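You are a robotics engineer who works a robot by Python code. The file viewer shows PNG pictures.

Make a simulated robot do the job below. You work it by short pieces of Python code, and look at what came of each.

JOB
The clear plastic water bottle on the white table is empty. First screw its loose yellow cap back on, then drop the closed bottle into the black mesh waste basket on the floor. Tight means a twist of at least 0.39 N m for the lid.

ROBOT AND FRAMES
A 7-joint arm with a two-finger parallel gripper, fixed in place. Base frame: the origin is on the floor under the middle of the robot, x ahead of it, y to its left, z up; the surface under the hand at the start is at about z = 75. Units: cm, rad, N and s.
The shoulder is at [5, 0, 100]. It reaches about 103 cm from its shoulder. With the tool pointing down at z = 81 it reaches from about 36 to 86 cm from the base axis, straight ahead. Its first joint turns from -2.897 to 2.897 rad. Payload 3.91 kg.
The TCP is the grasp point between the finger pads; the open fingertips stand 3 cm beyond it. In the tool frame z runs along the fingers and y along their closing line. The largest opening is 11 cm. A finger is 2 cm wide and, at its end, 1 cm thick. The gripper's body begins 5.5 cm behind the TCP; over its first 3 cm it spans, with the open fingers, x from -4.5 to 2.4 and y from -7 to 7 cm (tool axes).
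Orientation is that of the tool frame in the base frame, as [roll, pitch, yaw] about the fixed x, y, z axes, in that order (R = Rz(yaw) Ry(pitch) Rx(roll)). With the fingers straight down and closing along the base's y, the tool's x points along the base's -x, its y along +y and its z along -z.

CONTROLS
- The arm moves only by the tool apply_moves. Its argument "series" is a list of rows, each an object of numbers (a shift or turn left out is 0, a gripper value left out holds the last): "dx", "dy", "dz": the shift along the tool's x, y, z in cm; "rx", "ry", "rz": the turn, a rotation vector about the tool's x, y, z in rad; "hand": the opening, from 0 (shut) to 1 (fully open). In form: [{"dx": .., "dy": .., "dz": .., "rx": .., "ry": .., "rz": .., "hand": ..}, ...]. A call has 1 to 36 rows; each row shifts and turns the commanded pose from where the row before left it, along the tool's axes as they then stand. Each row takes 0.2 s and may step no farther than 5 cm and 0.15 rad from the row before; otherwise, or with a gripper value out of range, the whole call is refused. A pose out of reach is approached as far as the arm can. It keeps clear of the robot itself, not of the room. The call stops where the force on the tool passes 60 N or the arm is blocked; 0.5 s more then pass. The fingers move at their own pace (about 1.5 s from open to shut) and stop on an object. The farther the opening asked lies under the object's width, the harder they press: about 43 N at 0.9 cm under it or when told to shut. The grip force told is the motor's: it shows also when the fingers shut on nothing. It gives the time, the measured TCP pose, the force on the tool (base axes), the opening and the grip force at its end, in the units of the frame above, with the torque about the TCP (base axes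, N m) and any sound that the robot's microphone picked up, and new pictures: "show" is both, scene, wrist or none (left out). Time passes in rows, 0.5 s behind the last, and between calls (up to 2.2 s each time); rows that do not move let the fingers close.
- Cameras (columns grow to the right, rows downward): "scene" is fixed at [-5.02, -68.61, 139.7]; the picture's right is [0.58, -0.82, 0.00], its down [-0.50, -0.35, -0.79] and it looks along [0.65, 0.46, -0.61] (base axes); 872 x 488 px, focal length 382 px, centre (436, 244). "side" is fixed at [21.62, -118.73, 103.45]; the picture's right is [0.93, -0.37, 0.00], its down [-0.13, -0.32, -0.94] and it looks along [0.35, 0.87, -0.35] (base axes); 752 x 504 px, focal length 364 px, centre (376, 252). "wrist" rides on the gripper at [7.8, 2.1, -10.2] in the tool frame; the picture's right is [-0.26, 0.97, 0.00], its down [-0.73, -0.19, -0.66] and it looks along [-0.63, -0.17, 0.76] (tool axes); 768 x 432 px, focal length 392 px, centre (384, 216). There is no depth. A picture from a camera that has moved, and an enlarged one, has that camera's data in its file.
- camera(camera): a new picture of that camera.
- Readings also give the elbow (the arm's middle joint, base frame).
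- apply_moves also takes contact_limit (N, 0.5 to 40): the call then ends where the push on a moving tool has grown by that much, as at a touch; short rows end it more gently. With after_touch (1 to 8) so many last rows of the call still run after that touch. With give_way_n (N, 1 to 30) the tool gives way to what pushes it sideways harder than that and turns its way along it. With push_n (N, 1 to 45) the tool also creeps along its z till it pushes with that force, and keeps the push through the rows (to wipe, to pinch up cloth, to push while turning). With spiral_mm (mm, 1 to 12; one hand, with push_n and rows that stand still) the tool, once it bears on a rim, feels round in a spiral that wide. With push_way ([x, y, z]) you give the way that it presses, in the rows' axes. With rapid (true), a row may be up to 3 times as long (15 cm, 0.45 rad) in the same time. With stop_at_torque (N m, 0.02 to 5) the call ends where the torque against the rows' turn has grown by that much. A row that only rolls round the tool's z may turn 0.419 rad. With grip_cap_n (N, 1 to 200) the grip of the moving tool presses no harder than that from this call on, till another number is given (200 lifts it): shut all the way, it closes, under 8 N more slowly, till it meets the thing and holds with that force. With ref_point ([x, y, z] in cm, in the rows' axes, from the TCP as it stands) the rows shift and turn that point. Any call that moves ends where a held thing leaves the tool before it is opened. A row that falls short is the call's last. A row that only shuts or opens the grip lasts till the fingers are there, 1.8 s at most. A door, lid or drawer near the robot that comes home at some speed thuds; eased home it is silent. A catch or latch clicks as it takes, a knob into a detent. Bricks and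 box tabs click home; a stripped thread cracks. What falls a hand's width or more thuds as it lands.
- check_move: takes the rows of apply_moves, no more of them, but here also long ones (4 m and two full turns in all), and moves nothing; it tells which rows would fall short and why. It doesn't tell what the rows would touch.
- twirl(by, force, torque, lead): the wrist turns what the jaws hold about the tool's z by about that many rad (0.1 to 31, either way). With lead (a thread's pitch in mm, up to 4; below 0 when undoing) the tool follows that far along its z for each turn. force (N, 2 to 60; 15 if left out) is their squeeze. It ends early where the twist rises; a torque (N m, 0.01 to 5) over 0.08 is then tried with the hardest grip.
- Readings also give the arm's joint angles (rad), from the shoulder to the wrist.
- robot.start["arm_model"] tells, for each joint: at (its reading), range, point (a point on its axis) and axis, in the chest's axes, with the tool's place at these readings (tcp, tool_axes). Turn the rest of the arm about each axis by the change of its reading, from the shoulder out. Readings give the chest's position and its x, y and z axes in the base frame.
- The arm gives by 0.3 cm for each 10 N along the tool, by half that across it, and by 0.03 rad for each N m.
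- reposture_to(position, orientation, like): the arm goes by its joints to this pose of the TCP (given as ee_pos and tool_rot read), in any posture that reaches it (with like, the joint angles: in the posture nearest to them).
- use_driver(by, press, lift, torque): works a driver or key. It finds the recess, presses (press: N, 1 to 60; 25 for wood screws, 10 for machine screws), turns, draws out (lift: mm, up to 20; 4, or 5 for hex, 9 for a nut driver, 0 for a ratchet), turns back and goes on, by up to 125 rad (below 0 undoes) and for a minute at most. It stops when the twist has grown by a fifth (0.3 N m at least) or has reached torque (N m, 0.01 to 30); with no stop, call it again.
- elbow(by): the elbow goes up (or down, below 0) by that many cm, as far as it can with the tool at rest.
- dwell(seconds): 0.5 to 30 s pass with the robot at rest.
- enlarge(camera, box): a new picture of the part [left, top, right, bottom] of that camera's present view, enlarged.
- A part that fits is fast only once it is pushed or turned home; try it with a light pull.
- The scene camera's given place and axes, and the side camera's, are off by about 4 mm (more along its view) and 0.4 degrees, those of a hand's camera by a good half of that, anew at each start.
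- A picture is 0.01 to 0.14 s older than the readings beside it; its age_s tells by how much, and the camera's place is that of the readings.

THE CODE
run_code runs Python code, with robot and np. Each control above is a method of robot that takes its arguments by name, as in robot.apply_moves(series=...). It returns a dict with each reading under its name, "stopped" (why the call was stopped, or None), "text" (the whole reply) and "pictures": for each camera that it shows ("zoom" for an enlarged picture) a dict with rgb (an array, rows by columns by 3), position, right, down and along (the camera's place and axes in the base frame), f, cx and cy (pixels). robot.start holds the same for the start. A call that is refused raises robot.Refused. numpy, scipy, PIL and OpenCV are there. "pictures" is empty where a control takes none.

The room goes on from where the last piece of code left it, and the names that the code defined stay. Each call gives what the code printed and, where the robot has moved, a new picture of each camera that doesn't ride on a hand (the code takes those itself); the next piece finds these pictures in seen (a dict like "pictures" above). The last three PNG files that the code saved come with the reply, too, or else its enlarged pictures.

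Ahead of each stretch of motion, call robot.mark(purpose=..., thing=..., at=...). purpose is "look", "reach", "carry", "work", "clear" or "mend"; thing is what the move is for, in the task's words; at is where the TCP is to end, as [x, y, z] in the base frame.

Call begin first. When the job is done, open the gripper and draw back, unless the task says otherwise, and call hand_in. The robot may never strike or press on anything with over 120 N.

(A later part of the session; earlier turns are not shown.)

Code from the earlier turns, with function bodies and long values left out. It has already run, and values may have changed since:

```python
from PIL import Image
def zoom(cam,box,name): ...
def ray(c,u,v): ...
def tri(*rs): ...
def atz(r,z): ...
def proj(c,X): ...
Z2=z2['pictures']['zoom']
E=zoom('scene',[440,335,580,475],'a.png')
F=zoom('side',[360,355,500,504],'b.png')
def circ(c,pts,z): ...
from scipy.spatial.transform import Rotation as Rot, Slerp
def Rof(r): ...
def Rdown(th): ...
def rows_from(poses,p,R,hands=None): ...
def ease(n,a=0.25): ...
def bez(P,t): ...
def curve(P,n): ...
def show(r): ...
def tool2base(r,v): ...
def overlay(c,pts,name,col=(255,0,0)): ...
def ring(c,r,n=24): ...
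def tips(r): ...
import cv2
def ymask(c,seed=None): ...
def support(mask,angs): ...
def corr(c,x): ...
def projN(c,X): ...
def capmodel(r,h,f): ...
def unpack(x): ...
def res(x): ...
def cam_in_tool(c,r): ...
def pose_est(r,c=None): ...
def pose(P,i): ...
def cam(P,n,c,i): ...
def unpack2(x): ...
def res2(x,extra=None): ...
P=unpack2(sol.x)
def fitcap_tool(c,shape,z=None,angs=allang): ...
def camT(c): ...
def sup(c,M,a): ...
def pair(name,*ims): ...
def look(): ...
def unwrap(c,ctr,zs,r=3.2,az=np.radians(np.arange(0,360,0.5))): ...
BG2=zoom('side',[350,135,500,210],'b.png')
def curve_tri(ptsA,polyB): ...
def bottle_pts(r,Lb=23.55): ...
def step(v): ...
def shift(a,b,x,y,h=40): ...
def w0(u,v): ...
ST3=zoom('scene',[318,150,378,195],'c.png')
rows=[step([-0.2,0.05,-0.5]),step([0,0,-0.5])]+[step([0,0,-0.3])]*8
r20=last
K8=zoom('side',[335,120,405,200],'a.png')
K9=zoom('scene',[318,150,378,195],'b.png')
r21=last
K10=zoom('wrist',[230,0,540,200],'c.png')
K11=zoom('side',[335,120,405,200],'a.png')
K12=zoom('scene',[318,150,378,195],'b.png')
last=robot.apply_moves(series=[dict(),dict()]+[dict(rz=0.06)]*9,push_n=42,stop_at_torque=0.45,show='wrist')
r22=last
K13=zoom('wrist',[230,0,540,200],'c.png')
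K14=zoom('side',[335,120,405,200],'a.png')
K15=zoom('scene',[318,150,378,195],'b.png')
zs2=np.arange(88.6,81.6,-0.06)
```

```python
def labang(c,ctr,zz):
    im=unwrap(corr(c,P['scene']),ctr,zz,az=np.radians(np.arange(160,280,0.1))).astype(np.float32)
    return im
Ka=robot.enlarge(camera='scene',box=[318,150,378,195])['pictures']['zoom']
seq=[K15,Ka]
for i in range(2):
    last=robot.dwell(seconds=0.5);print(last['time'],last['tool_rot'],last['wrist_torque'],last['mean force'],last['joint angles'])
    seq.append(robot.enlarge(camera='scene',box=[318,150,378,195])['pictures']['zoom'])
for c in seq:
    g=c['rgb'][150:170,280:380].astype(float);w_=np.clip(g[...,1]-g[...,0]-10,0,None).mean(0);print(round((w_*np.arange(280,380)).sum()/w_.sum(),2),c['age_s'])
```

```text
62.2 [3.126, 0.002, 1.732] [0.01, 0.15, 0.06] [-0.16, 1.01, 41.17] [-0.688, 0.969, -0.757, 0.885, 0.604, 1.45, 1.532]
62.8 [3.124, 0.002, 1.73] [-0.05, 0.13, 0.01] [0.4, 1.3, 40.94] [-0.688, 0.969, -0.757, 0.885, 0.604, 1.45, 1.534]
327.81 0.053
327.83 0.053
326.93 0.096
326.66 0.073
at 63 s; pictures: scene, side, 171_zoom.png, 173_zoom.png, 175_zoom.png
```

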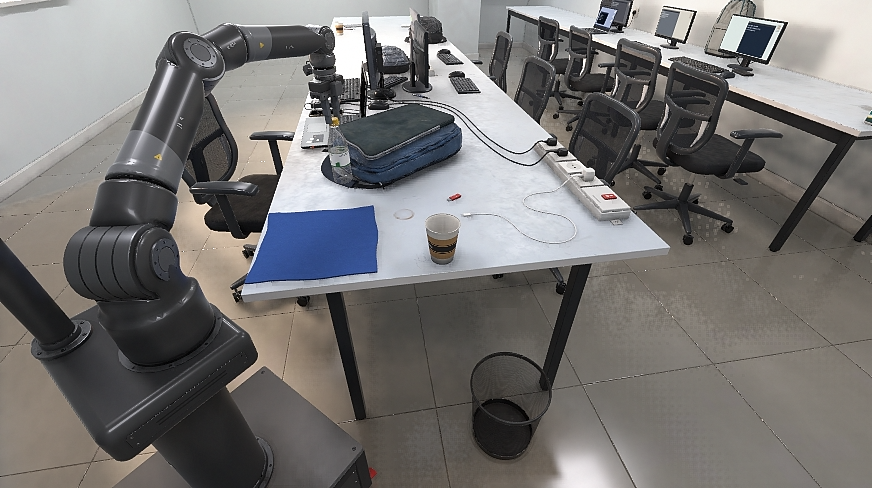

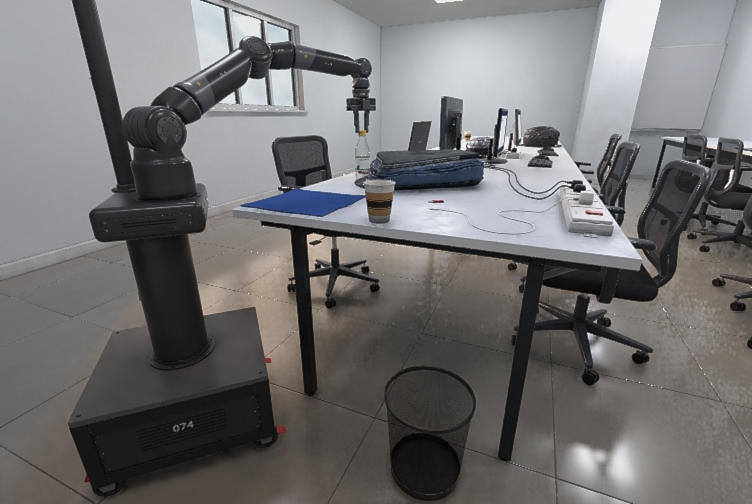

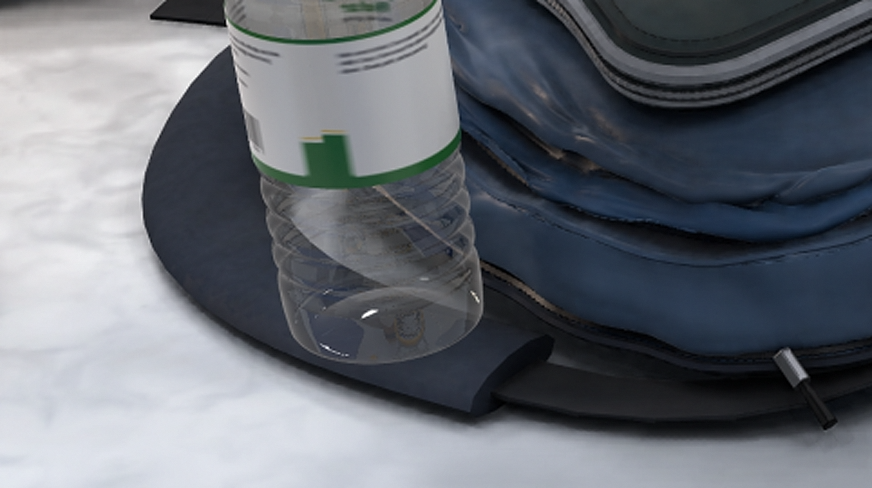

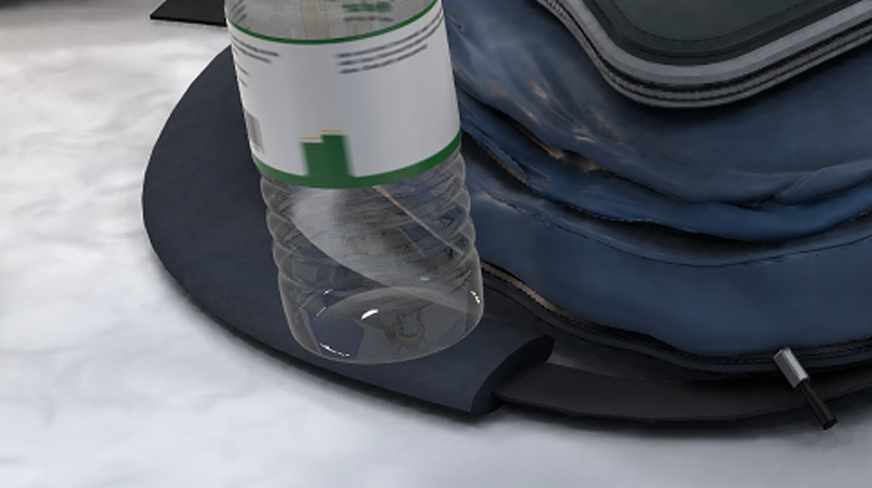

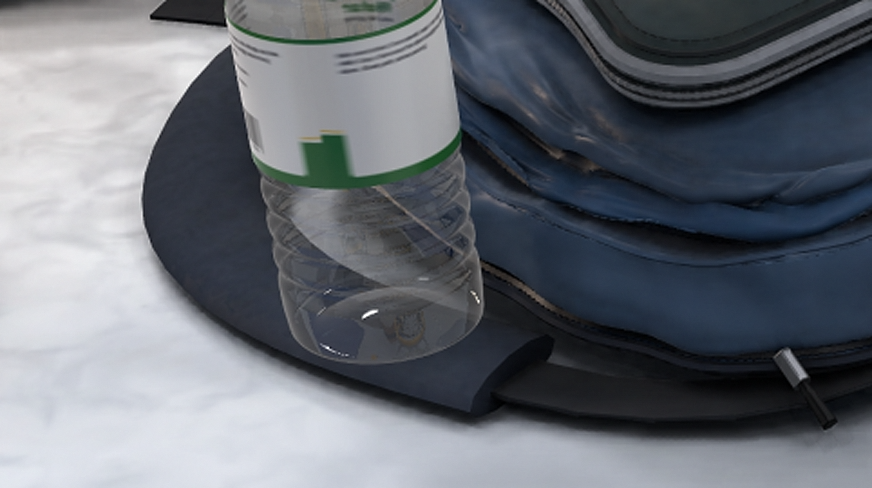

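```python
last=robot.apply_moves(series=[dict(dz=0.35),dict()]+[dict(rz=0.08)]*3,stop_at_torque=0.40,show='wrist');print(last['text']);r23=last
K16=zoom('wrist',[230,0,540,200],'c.png');K17=zoom('side',[335,120,405,200],'a.png');K18=zoom('scene',[318,150,378,195],'b.png')
Image.fromarray(np.vstack([unwrap(corr(c,P['side']),(74.6,28.0),zs2,az=np.radians(np.arange(170,330,0.2))) for c in (K14,K17)])).save('a.png')
pair('c.png',K13['rgb'][:,230:540],K16['rgb'][:,230:540])
```

```text
time: 64.0
ee_pos: [74.58, 28.13, 100.18]
tool_rot: [3.123, -0.006, 1.665]
contact_force: [0.2, 0.9, 8.3]
wrist_torque: [-0.04, 0.12, 0.0]
opening: 3.02
gripper_force: 43.4
joint angles: [-0.684, 0.969, -0.756, 0.88, 0.609, 1.452, 1.6]
elbow: [35.01, 20.78, 121.51]
joints allow a turn about the tool's z of: [1.571, -4.887]
chest position: [-0.07, -0.06, 100.02]
chest axes: [[1.0, 0.0001, 0.0001], [-0.0001, 1.0, 0.0], [-0.0001, 0.0, 1.0]]
stopped in row 5: the torque grew by the amount asked; the commanded pose is now the measured one
at 64 s; pictures: scene, side, b.png, a.png, c.png
```

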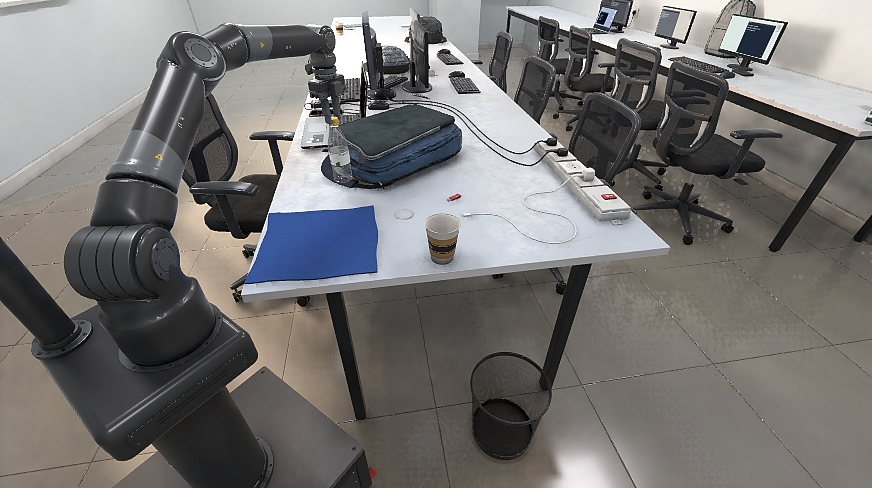

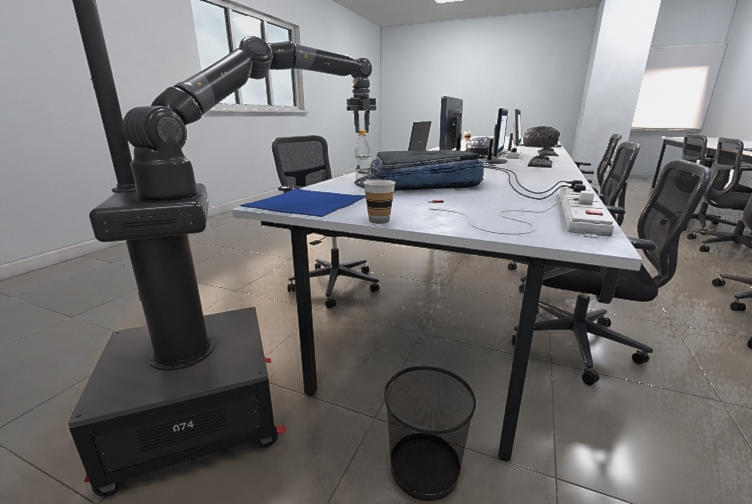

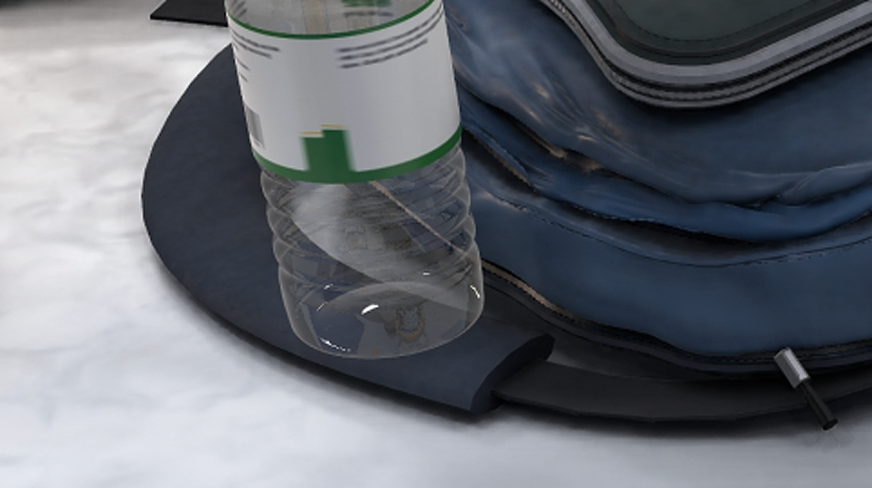

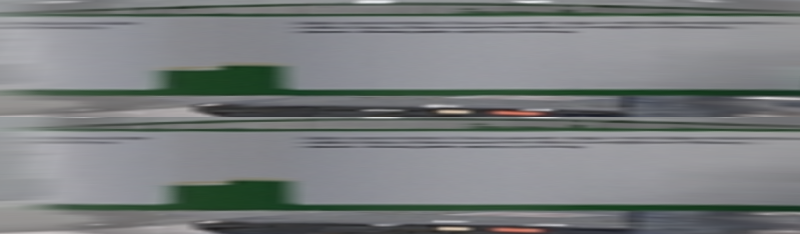

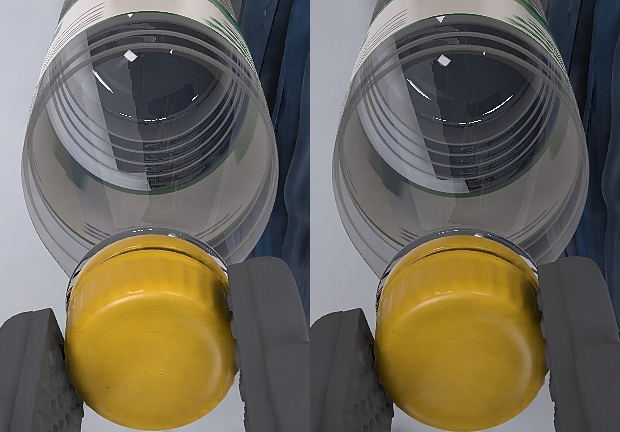

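```python
last=robot.apply_moves(series=[dict(dz=0.7),dict(dz=0.7),dict(dz=0.7),dict(),dict()]+[dict(rz=0.07)]*4,stop_at_torque=0.46,show='wrist');print(last['text']);r24=last
K19=zoom('wrist',[230,0,540,200],'c.png');K20=zoom('side',[335,120,405,200],'a.png');K21=zoom('scene',[318,150,378,195],'b.png')
Image.fromarray(np.vstack([unwrap(corr(c,P['side']),(74.6,28.0),zs2,az=np.radians(np.arange(170,330,0.2))) for c in (K14,K17,K20)])).save('a.png')
pair('c.png',K13['rgb'][:,230:540],K16['rgb'][:,230:540],K19['rgb'][:,230:540])
```

```text
time: 66.0
ee_pos: [74.74, 28.37, 100.07]
tool_rot: [3.118, -0.006, 1.62]
contact_force: [0.2, -1.0, 7.8]
wrist_torque: [0.0, 0.14, 0.06]
opening: 3.02
gripper_force: 42.8
joint angles: [-0.684, 0.967, -0.752, 0.881, 0.607, 1.443, 1.649]
elbow: [35.15, 20.83, 121.5]
joints allow a turn about the tool's z of: [1.396, -5.061]
chest position: [-0.07, -0.06, 100.02]
chest axes: [[1.0, 0.0001, 0.0001], [-0.0001, 1.0, 0.0], [-0.0001, 0.0, 1.0]]
stopped in row 8: the torque grew by the amount asked; the commanded pose is now the measured one
at 66 s; pictures: scene, side, b.png, a.png, c.png
```

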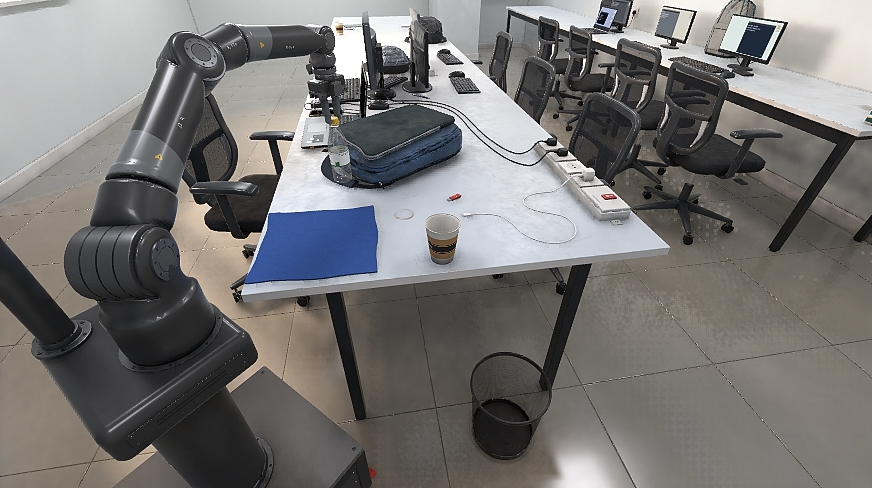

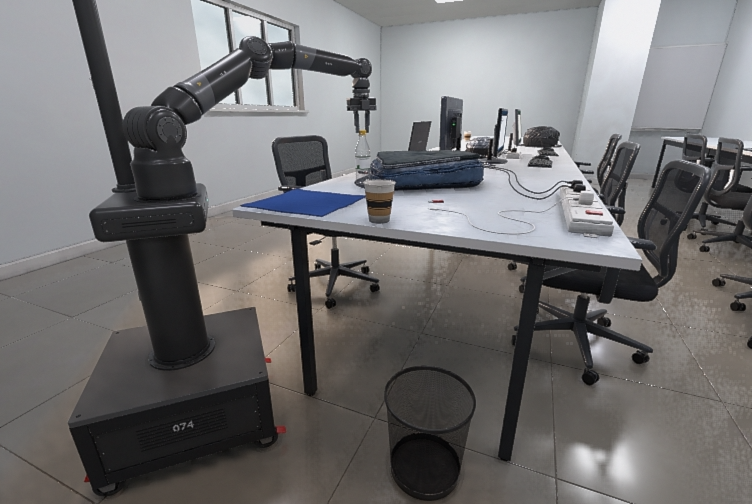

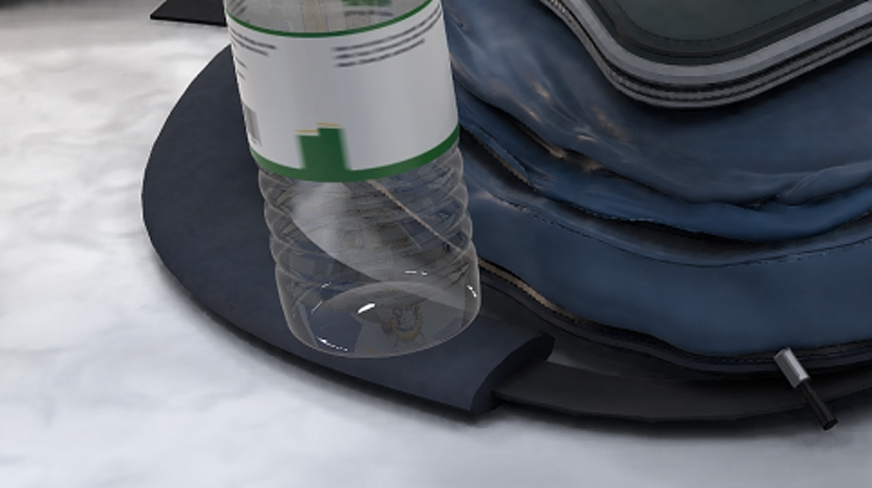

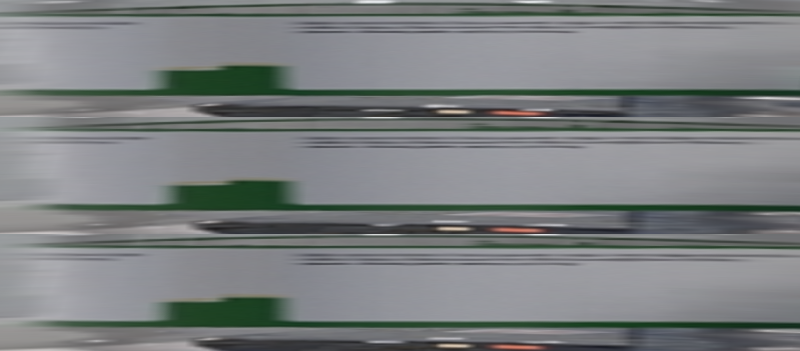

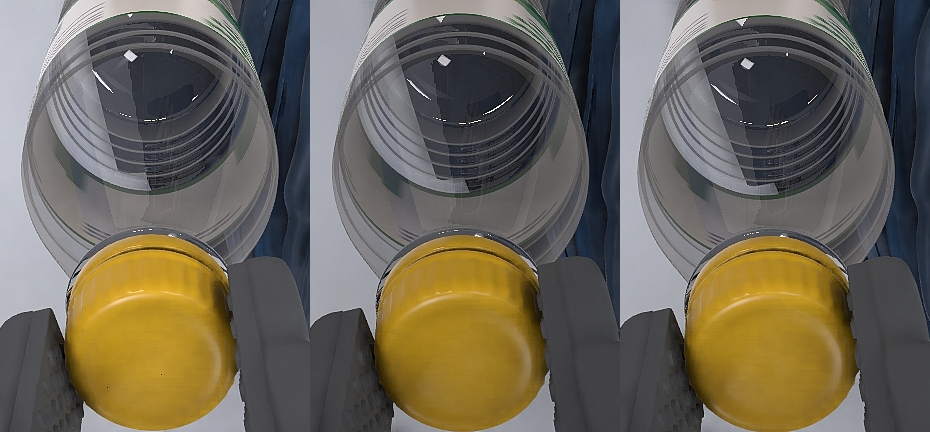

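```python
def labrot(c):
    im=c['rgb'].astype(float);out=[]
    g=np.clip(im[...,1]-im[...,0]-10,0,None)
    # green block centre and label edges on the rows of the block
    ys=slice(140,160);w_=g[ys,270:430].mean(0);xb=(w_*np.arange(270,430)).sum()/w_.sum()
    row=im[60:90].mean((0,2));d=np.diff(cv2.GaussianBlur(row[None].astype(np.float32),(0,0),1.5)[0])
    l=215+np.argmax(d[215:260]);r=435+np.argmin(d[435:480]);
    def sub(i,d): return i+0.5*(d[i-1]-d[i+1])/(d[i-1]-2*d[i]+d[i+1])
    l,r=sub(l,d),sub(r,d)
    return xb,l,r,np.arcsin((xb-(l+r)/2-9)/108)
for c,r in((K12,r21),(K15,r22),(K18,r23),(K21,r24)):
    o=labrot(c);print(np.round(o,3),r['tool_rot'][2],'cap on bottle',round(o[3]-r['tool_rot'][2],3))
zoom('side',[348,120,378,140],'a.png');zoom('wrist',[300,95,470,190],'b.png');zoom('scene',[320,108,352,128],'c.png');
```

```text
[382.778 238.561 455.3     0.251] 2.268 cap on bottle -2.017
[328.392 235.251 451.858  -0.226] 1.739 cap on bottle -1.965
[335.083 236.625 453.091  -0.175] 1.665 cap on bottle -1.84
[335.713 235.058 450.857  -0.151] 1.62 cap on bottle -1.771
at 66 s; pictures: a.png, b.png, c.png
```

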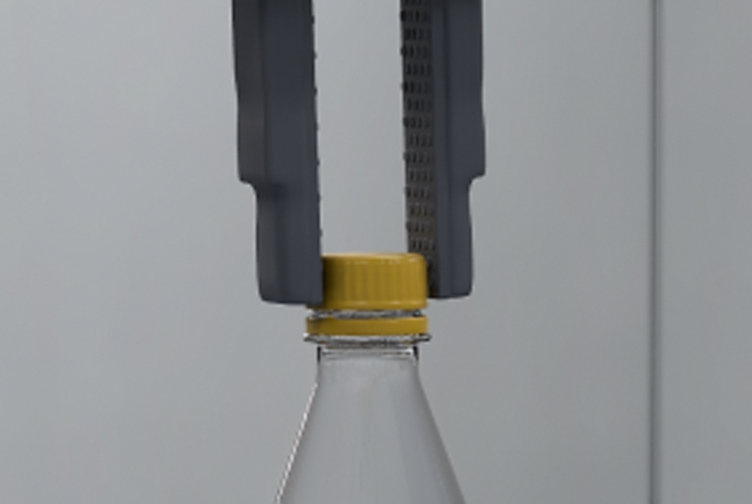

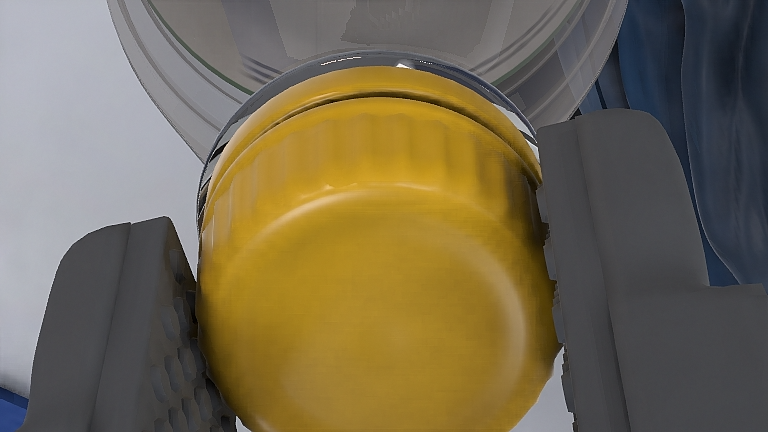

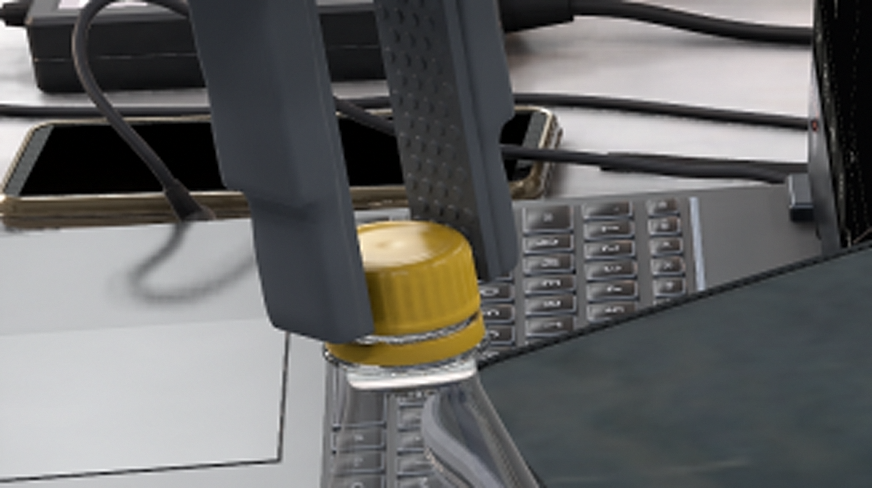

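```python
Ec=corr(E,P['scene']);Fc=corr(F,P['side'])
for z in (28,28.5,29,29.5):
    print(z,circ(Ec,[(299,165),(410,59),(582,205),(470,316),(330,258),(530,103)],z),circ(Fc,[(222,128),(350,36),(531,162),(400,267),(270,222),(470,72)],z))
e0=np.array([22.0,7.0]);nT=np.array([0.711,0.703])
edge=lambda q:(np.array(q)[:2]-e0)@nT
bk=np.array([66.4,-47.5])
cp=np.array(r24['ee_pos']);cR=Rof(r24);Lb=23.42
Bs=cp+Lb*cR[:,2]
Bd=np.r_[bk-nT*4.3,24.0]
rad=np.r_[(Bd[:2]-[5,0])/np.linalg.norm(Bd[:2]-[5,0]),0]
Rlean=Rot.from_rotvec(np.cross([0,0,-1.],rad)*np.radians(8)).as_matrix()
RD=Rlean@Rdown(np.radians(45));print(RD[:,2])
Bm=Bd+[0,0,15]
from scipy.interpolate import CubicSpline
way=np.array([Bs,Bs+[-1.0,-0.3,2.8],[68,22,83],[55,2,84],[44,-20,83],[45,-35,76],[55,-44.5,59],[62,-49.6,46],Bm])
tt=np.r_[0,np.cumsum(np.linalg.norm(np.diff(way,axis=0),axis=1))];sp=CubicSpline(tt,way,bc_type='natural')
n=34;s=ease(n,0.18);pts=sp(s*tt[-1])
u=np.clip((s-0.02)/0.72,0,1);u=np.interp(u,np.linspace(0,1,41),np.r_[0,ease(40,0.2)])
sl=Slerp([0,1],Rot.from_matrix([cR,Rdown(np.radians(45))]))
v=np.clip((s-0.6)/0.35,0,1);v=v*v*(3-2*v)
poses=[]
for q,ui,vi in zip(pts,u,v):
    Q=Rot.from_rotvec(np.cross([0,0,-1.],rad)*np.radians(8)*vi).as_matrix()@sl(ui).as_matrix();poses.append((q-Lb*Q[:,2],Q))
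rows=rows_from(poses,cp,cR)
for q,(t,Q) in zip(pts,poses): print(np.round(q,1),np.round(t,1),'edge',round(edge(q),1),round(edge(t),1),'cup',round(np.linalg.norm(q[:2]-[60.7,-24.1]),1),round(np.degrees(np.arctan2(Q[1,0],Q[0,0]))%360))
print(max(np.linalg.norm([r['rx'],r['ry'],r['rz']]) for r in rows),max(np.linalg.norm([r['dx'],r['dy'],r['dz']]) for r in rows))
d=RD.T@np.array([0,0,-15.])
print(robot.check_move(series=rows+[dict(dx=d[0],dy=d[1],dz=d[2])])['text'])
```

```text
28 (array([ 67.089, -47.208]), np.float64(13.172529358264402)) (array([ 67.086, -46.742]), np.float64(13.189972252866662))
28.5 (array([ 66.767, -47.303]), np.float64(13.113651571608708)) (array([ 66.784, -47.219]), np.float64(13.102601386401721))
29 (array([ 66.444, -47.399]), np.float64(13.054773784952838)) (array([ 66.482, -47.697]), np.float64(13.015230519937203))
29.5 (array([ 66.122, -47.494]), np.float64(12.99589599829644)) (array([ 66.181, -48.175]), np.float64(12.927859653472202))
[ 0.105 -0.091 -0.99 ]
[75.  28.5 77.6] [ 74.5  28.3 101. ] edge 52.8 52.3 cup 54.5 93
[74.4 28.3 79.1] [ 73.9  28.2 102.5] edge 52.3 51.8 cup 54.2 93
[73.3 27.6 80.8] [ 72.8  27.4 104.2] edge 51.0 50.4 cup 53.2 94
[71.4 25.8 82.1] [ 70.9  25.6 105.5] edge 48.3 47.8 cup 51.0 96
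[68.7 22.8 82.9] [ 68.2  22.6 106.3] edge 44.3 43.8 cup 47.6 99
[65.9 19.3 83.3] [ 65.4  19.1 106.7] edge 39.8 39.3 cup 43.7 105
[63.4 15.8 83.6] [ 62.9  15.6 107. ] edge 35.6 35.1 cup 40.0 112
[61.2 12.4 83.8] [ 60.7  12.1 107.2] edge 31.6 31.2 cup 36.5 119
[59.1  8.9 83.9] [ 58.7   8.7 107.3] edge 27.7 27.3 cup 33.1 127
[57.1  5.5 83.9] [ 56.7   5.2 107.3] edge 23.9 23.5 cup 29.8 134
[55.  2. 84.] [ 54.7   1.8 107.4] edge 20.0 19.6 cup 26.8 141
[52.8 -1.5 84.1] [ 52.6  -1.7 107.5] edge 16.0 15.6 cup 24.0 148
[50.6 -5.  84.2] [ 50.4  -5.3 107.7] edge 11.9 11.6 cup 21.6 156
[48.5 -8.6 84.3] [ 48.3  -8.9 107.7] edge 7.9 7.5 cup 19.7 163
[ 46.6 -12.4  84.1] [ 46.4 -12.6 107.5] edge 3.9 3.6 cup 18.3 170
[ 45.1 -16.2  83.7] [ 44.9 -16.4 107.1] edge 0.1 -0.1 cup 17.5 177
[ 44.  -20.1  83. ] [ 43.9 -20.3 106.4] edge -3.4 -3.7 cup 17.2 185
[ 43.5 -24.2  81.8] [ 43.4 -24.3 105.3] edge -6.7 -6.8 cup 17.2 192
[ 43.5 -28.2  80.3] [ 43.5 -28.3 103.7] edge -9.4 -9.6 cup 17.7 199
[ 44.  -31.9  78.3] [ 44.  -32.  101.7] edge -11.6 -11.7 cup 18.4 206
[ 45.  -35.1  75.9] [ 44.9 -35.1  99.4] edge -13.2 -13.3 cup 19.1 213
[ 46.4 -37.6  73.2] [ 46.1 -37.4  96.6] edge -14.0 -14.1 cup 19.7 219
[ 48.1 -39.6  70.1] [ 47.6 -39.2  93.5] edge -14.2 -14.3 cup 20.0 223
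[ 50.1 -41.3  66.8] [ 49.2 -40.6  90.2] edge -14.0 -14.1 cup 20.2 225
[ 52.2 -42.7  63.4] [ 51.  -41.7  86.7] edge -13.5 -13.6 cup 20.5 225
[ 54.4 -44.1  59.9] [ 52.8 -42.8  83.3] edge -12.9 -13.1 cup 21.0 225
[ 56.6 -45.6  56.6] [ 54.7 -44.   79.9] edge -12.4 -12.6 cup 21.9 225
[ 58.7 -47.1  53.3] [ 56.6 -45.2  76.5] edge -11.9 -12.2 cup 23.1 225
[ 60.5 -48.5  49.8] [ 58.2 -46.5  73.1] edge -11.6 -11.9 cup 24.4 225
[ 61.8 -49.5  46.6] [ 59.4 -47.3  69.8] edge -11.4 -11.6 cup 25.4 225
[ 62.5 -50.   43.8] [ 60.1 -47.9  67. ] edge -11.2 -11.5 cup 26.0 225
[ 63.  -50.3  41.6] [ 60.5 -48.1  64.8] edge -11.1 -11.4 cup 26.3 225
[ 63.2 -50.4  40. ] [ 60.7 -48.3  63.1] edge -11.1 -11.3 cup 26.5 225
[ 63.3 -50.5  39. ] [ 60.9 -48.4  62.2] edge -11.0 -11.3 cup 26.6 225
0.12658570640572966 4.552759257406628
every row is in reach
at 66 s; pictures: scene, side
```

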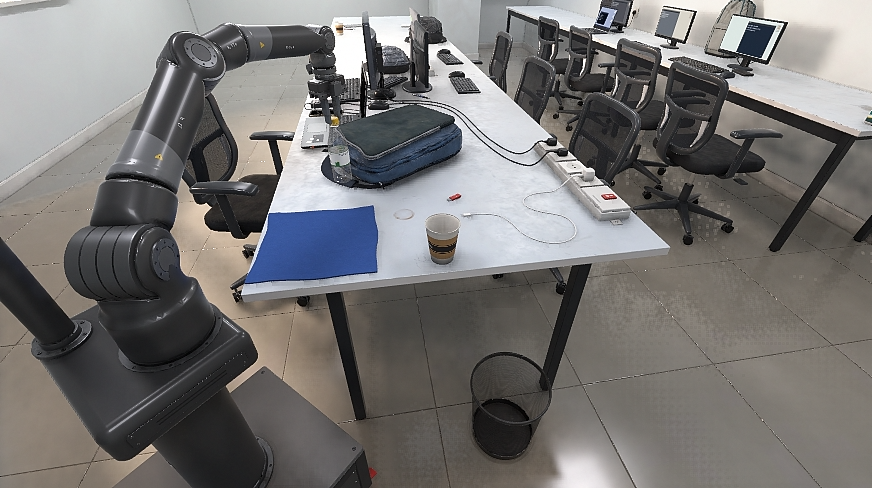

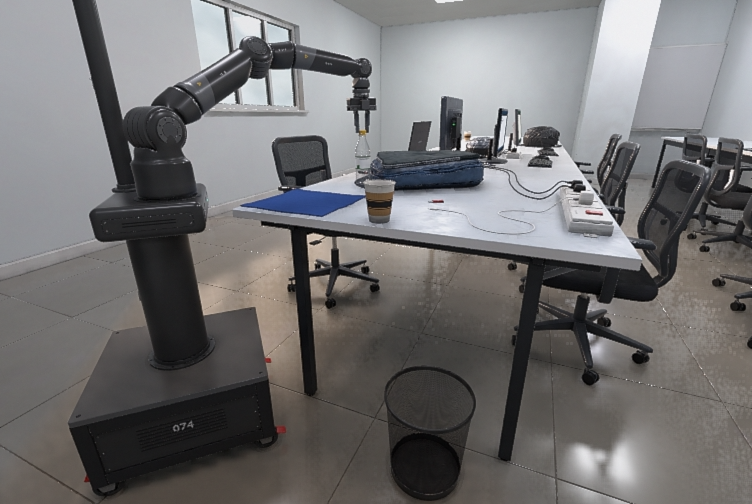

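```python
tgt=poses[-1][0]
robot.mark(purpose='carry',thing='closed water bottle',at=tgt.tolist())
last=robot.apply_moves(series=rows,show='wrist');print(last['text']);r25=last;cp=tgt;cR=poses[-1][1]
wv=last['pictures']['wrist'];overlay(corr(wv,P['wrist']),ring([66.7,-47.3,28.6],13.1,48),'c.png')
V1=zoom('side',[330,150,510,480],'a.png');V2=zoom('scene',[400,190,600,470],'b.png')
```

```text
time: 73.4
ee_pos: [60.73, -48.55, 61.87]
tool_rot: [-3.002, 0.013, -2.356]
contact_force: [-0.3, -0.1, -0.4]
wrist_torque: [0.0, 0.01, 0.01]
opening: 3.02
gripper_force: 43.2
joint angles: [0.471, 1.312, -0.463, 1.147, 0.712, 0.689, -1.906]
elbow: [41.12, -20.46, 107.27]
joints allow a turn about the tool's z of: [5.061, -1.92]
chest position: [0.03, -0.04, 99.97]
chest axes: [[1.0, 0.0001, -0.0001], [-0.0001, 1.0, 0.0], [0.0001, 0.0, 1.0]]
at 73 s; pictures: scene, side, c.png, a.png, b.png
```

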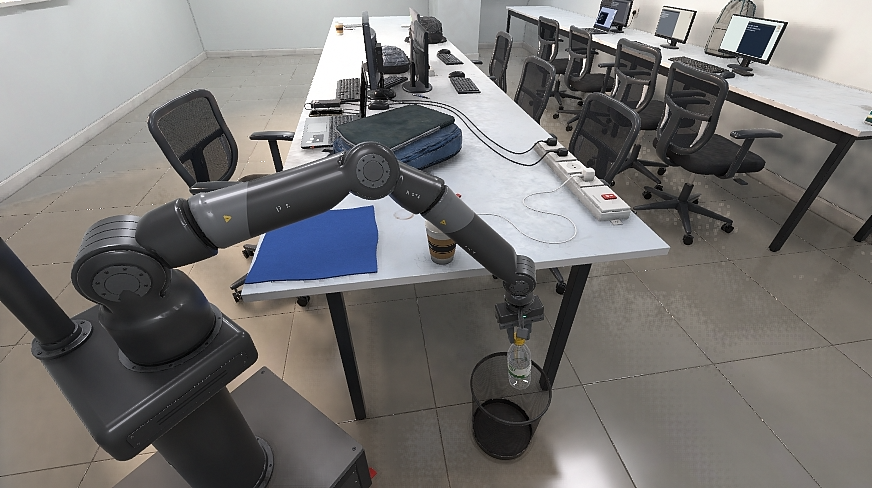

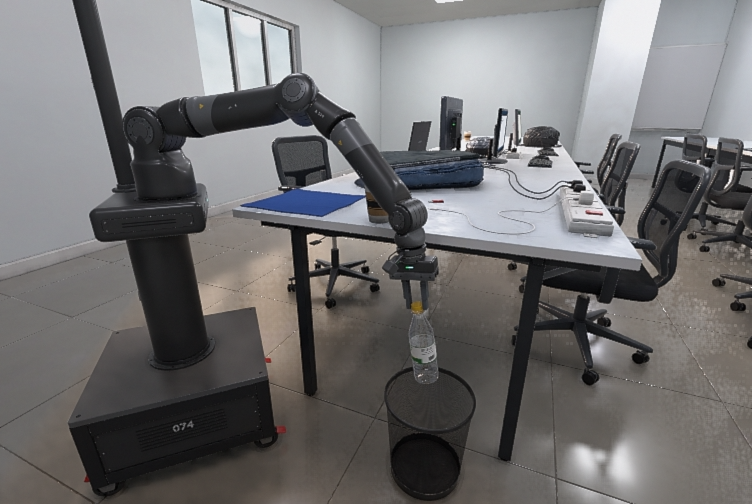

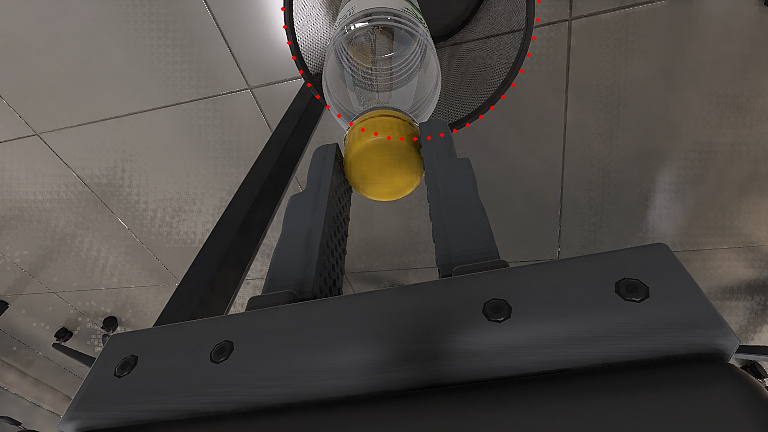

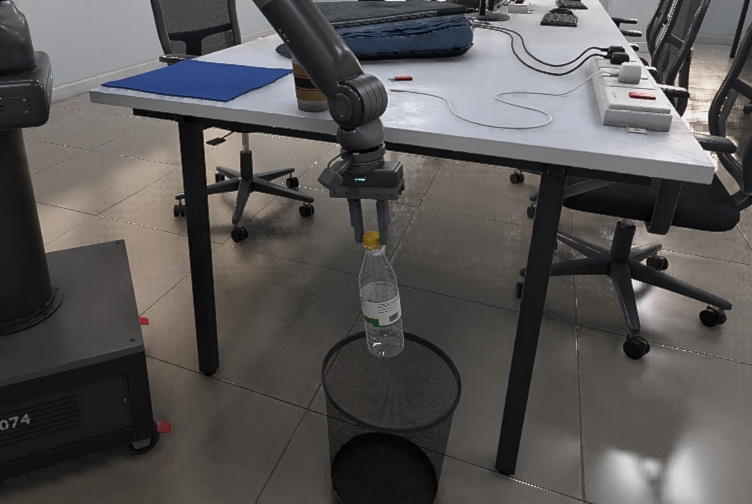

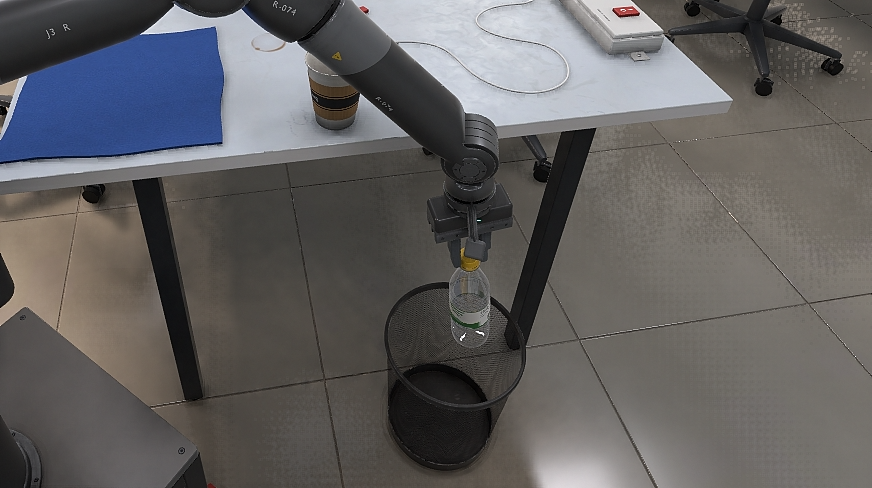

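```python
tgt=cp+np.array([0.3,0.3,-13.0])
pts,s=curve([cp,tgt],6)
rows=rows_from([(q,cR) for q in pts],cp,cR)
robot.mark(purpose='carry',thing='closed water bottle',at=tgt.tolist())
last=robot.apply_moves(series=rows);print(last['text']);cp=tgt
assert last['stopped'] is None and np.linalg.norm(np.array(last['ee_pos'])-tgt)<1.0
robot.mark(purpose='clear',thing='closed water bottle (drop it into the waste basket)',at=tgt.tolist())
last=robot.apply_moves(series=[dict(hand=0.6)],show='wrist');print(last['text'])
Image.fromarray(last['pictures']['wrist']['rgb']).save('c.png')
zoom('side',[350,340,510,504],'a.png');zoom('scene',[440,325,580,475],'b.png');
```

```text
time: 75.0
ee_pos: [61.16, -48.25, 49.12]
tool_rot: [-3.002, 0.013, -2.356]
contact_force: [0.3, 0.4, 0.2]
wrist_torque: [0.0, 0.01, -0.04]
opening: 3.02
gripper_force: 42.7
joint angles: [0.511, 1.592, -0.452, 0.885, 0.74, 0.653, -1.85]
elbow: [40.6, -22.27, 95.45]
joints allow a turn about the tool's z of: [4.887, -1.745]
chest position: [0.03, -0.05, 99.97]
chest axes: [[1.0, 0.0001, -0.0001], [-0.0001, 1.0, 0.0001], [0.0001, -0.0001, 1.0]]
time: 75.9
ee_pos: [61.17, -48.25, 49.09]
tool_rot: [-3.002, 0.013, -2.356]
contact_force: [-0.3, 0.2, 0.4]
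mean force: [0.25, 0.01, 0.09]
wrist_torque: [0.02, -0.01, -0.02]
opening: 6.6
gripper_force: 0.2
joint angles: [0.511, 1.592, -0.452, 0.883, 0.738, 0.653, -1.848]
elbow: [41.05, -21.88, 95.29]
joints allow a turn about the tool's z of: [4.887, -1.745]
chest position: [0.03, -0.04, 99.97]
chest axes: [[1.0, 0.0001, -0.0001], [-0.0001, 1.0, 0.0], [0.0001, 0.0, 1.0]]
heard: thud
at 77 s; pictures: scene, side, c.png, a.png, b.png
```

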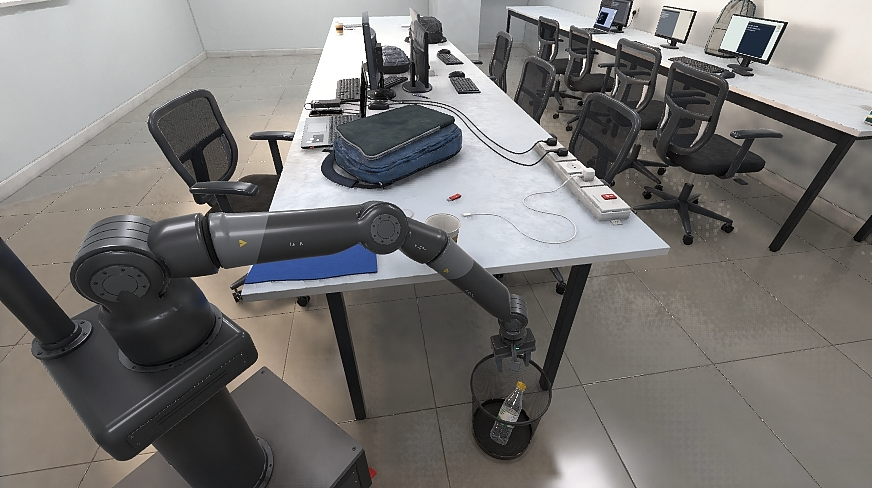

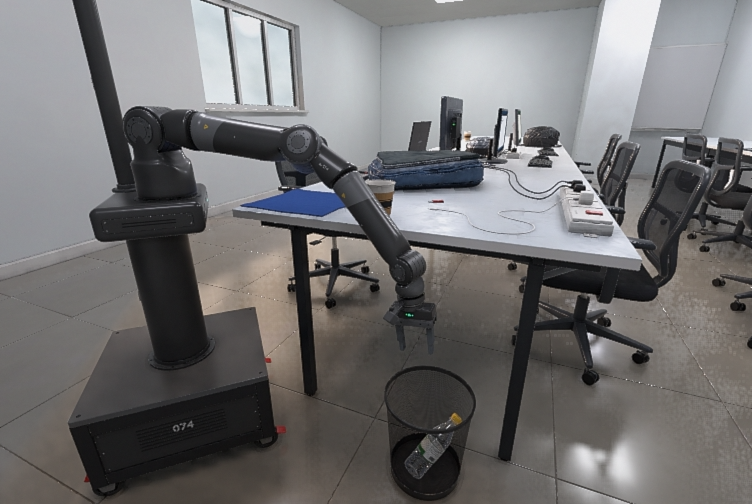

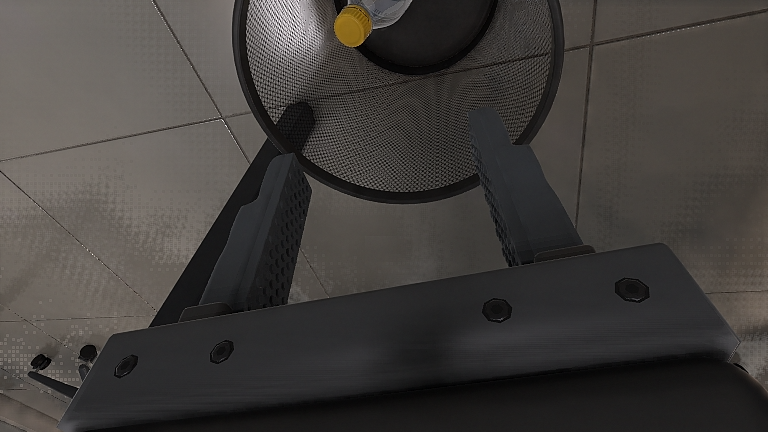

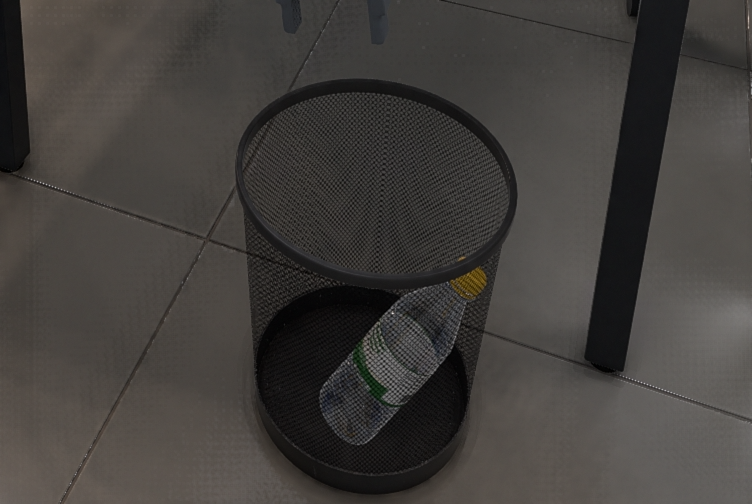

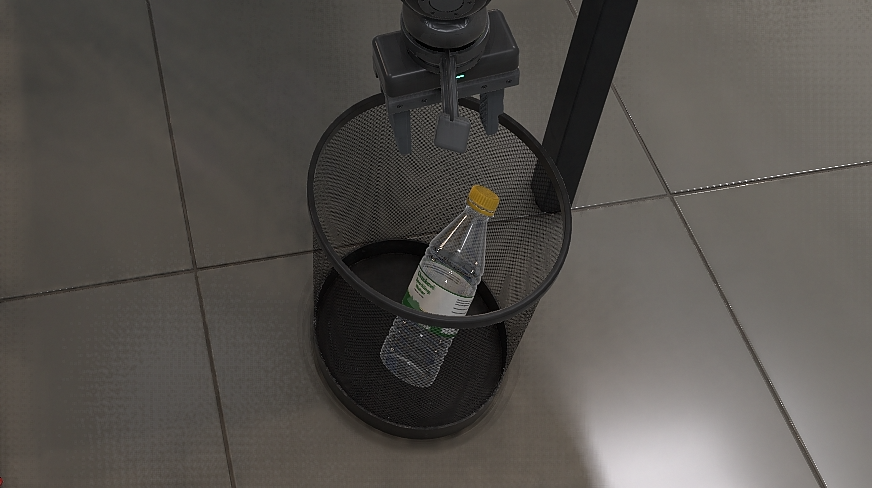

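```python
tgt=np.array([52.0,-43.0,88.0])
pts,s=curve([cp,cp+[-2,-0.5,18],tgt],12)
rows=rows_from([(q,cR) for q in pts],cp,cR,[1.0]*12)
print([round(edge(q),1) for q in pts],robot.check_move(series=rows)['text'])
robot.mark(purpose='clear',thing='waste basket',at=tgt.tolist())
last=robot.apply_moves(series=rows);print(last['text'])
Ze=zoom('side',[340,130,450,240],'a.png');Fe=zoom('side',[360,355,500,504],'b.png');Ee=zoom('scene',[440,335,580,475],'c.png')
print('basket',shift(F,Fe,250,130),shift(F,Fe,400,255,30),'cup',shift(Z2,Ze,300,340),'usb',shift(Z2,Ze,565,340))
bag2=robot.enlarge(camera='side',box=[350,135,500,210])['pictures']['zoom'];print('bag',shift(BG2,bag2,550,185),shift(BG2,bag2,180,225))
```

```text
[np.float64(-11.0), np.float64(-11.2), np.float64(-11.6), np.float64(-12.0), np.float64(-12.3), np.float64(-12.6), np.float64(-12.9), np.float64(-13.1), np.float64(-13.4), np.float64(-13.6), np.float64(-13.8), np.float64(-13.8)] every row is in reach
time: 79.4
ee_pos: [51.86, -43.11, 87.84]
tool_rot: [-3.0, 0.013, -2.356]
contact_force: [0.0, 0.0, 0.1]
wrist_torque: [0.02, -0.01, 0.02]
opening: 10.99
gripper_force: 0.0
joint angles: [0.318, 0.719, -0.611, 1.658, 0.574, 0.799, -1.953]
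elbow: [32.98, -11.61, 129.46]
joints allow a turn about the tool's z of: [5.236, -2.269]
chest position: [0.03, -0.04, 99.97]
chest axes: [[1.0, 0.0001, -0.0001], [-0.0001, 1.0, 0.0], [0.0001, 0.0, 1.0]]
basket [-0.31 -0.  ] [0.23 0.13] cup [-0.07 -0.06] usb [0.03 0.05]
bag [-2.41 -0.36] [-1.87 -0.05]
at 79 s; pictures: scene, side, a.png, b.png, c.png
```

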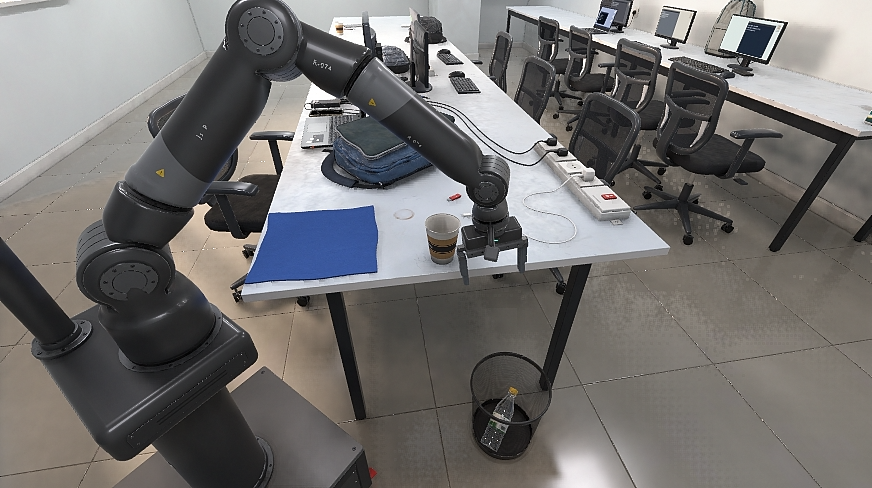

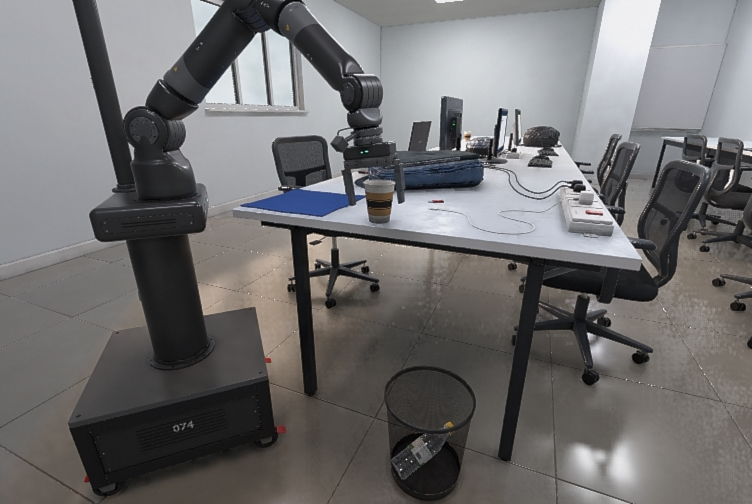

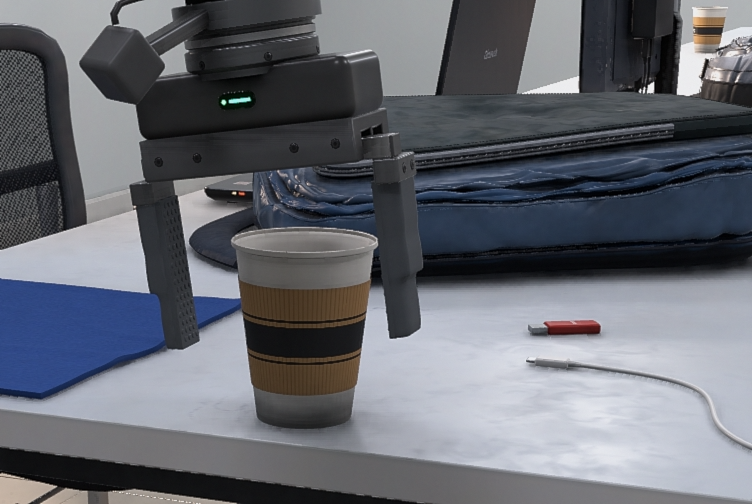

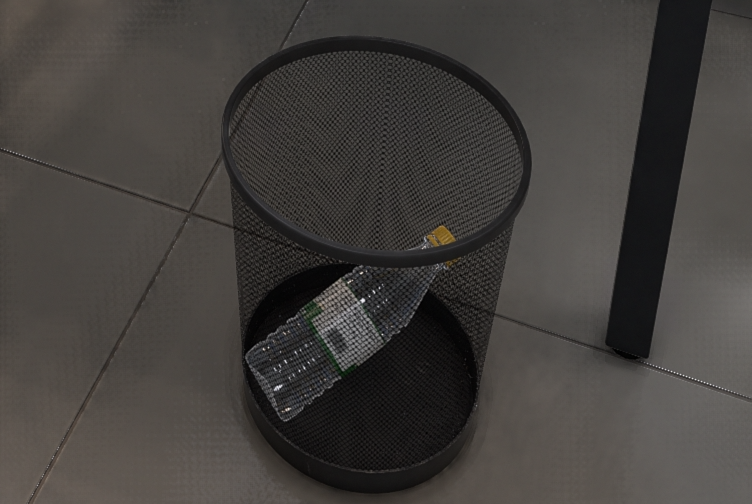

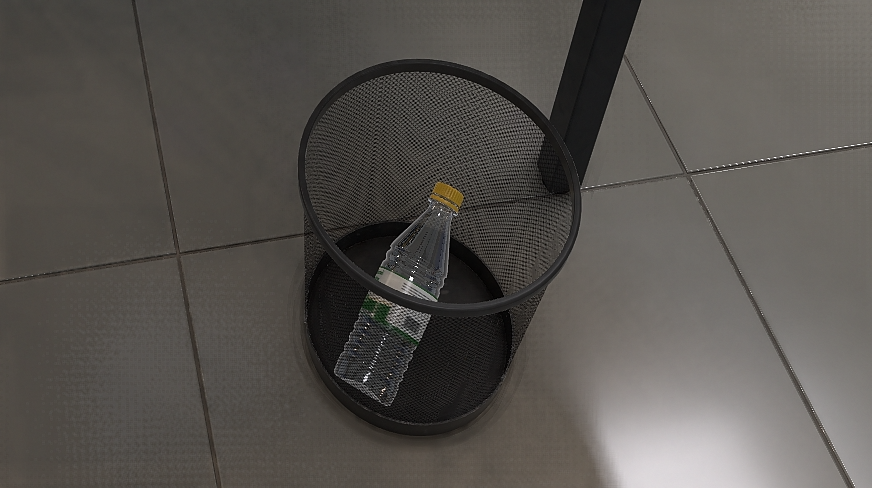

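Request:
hand_in()

```text
Handed in.
```

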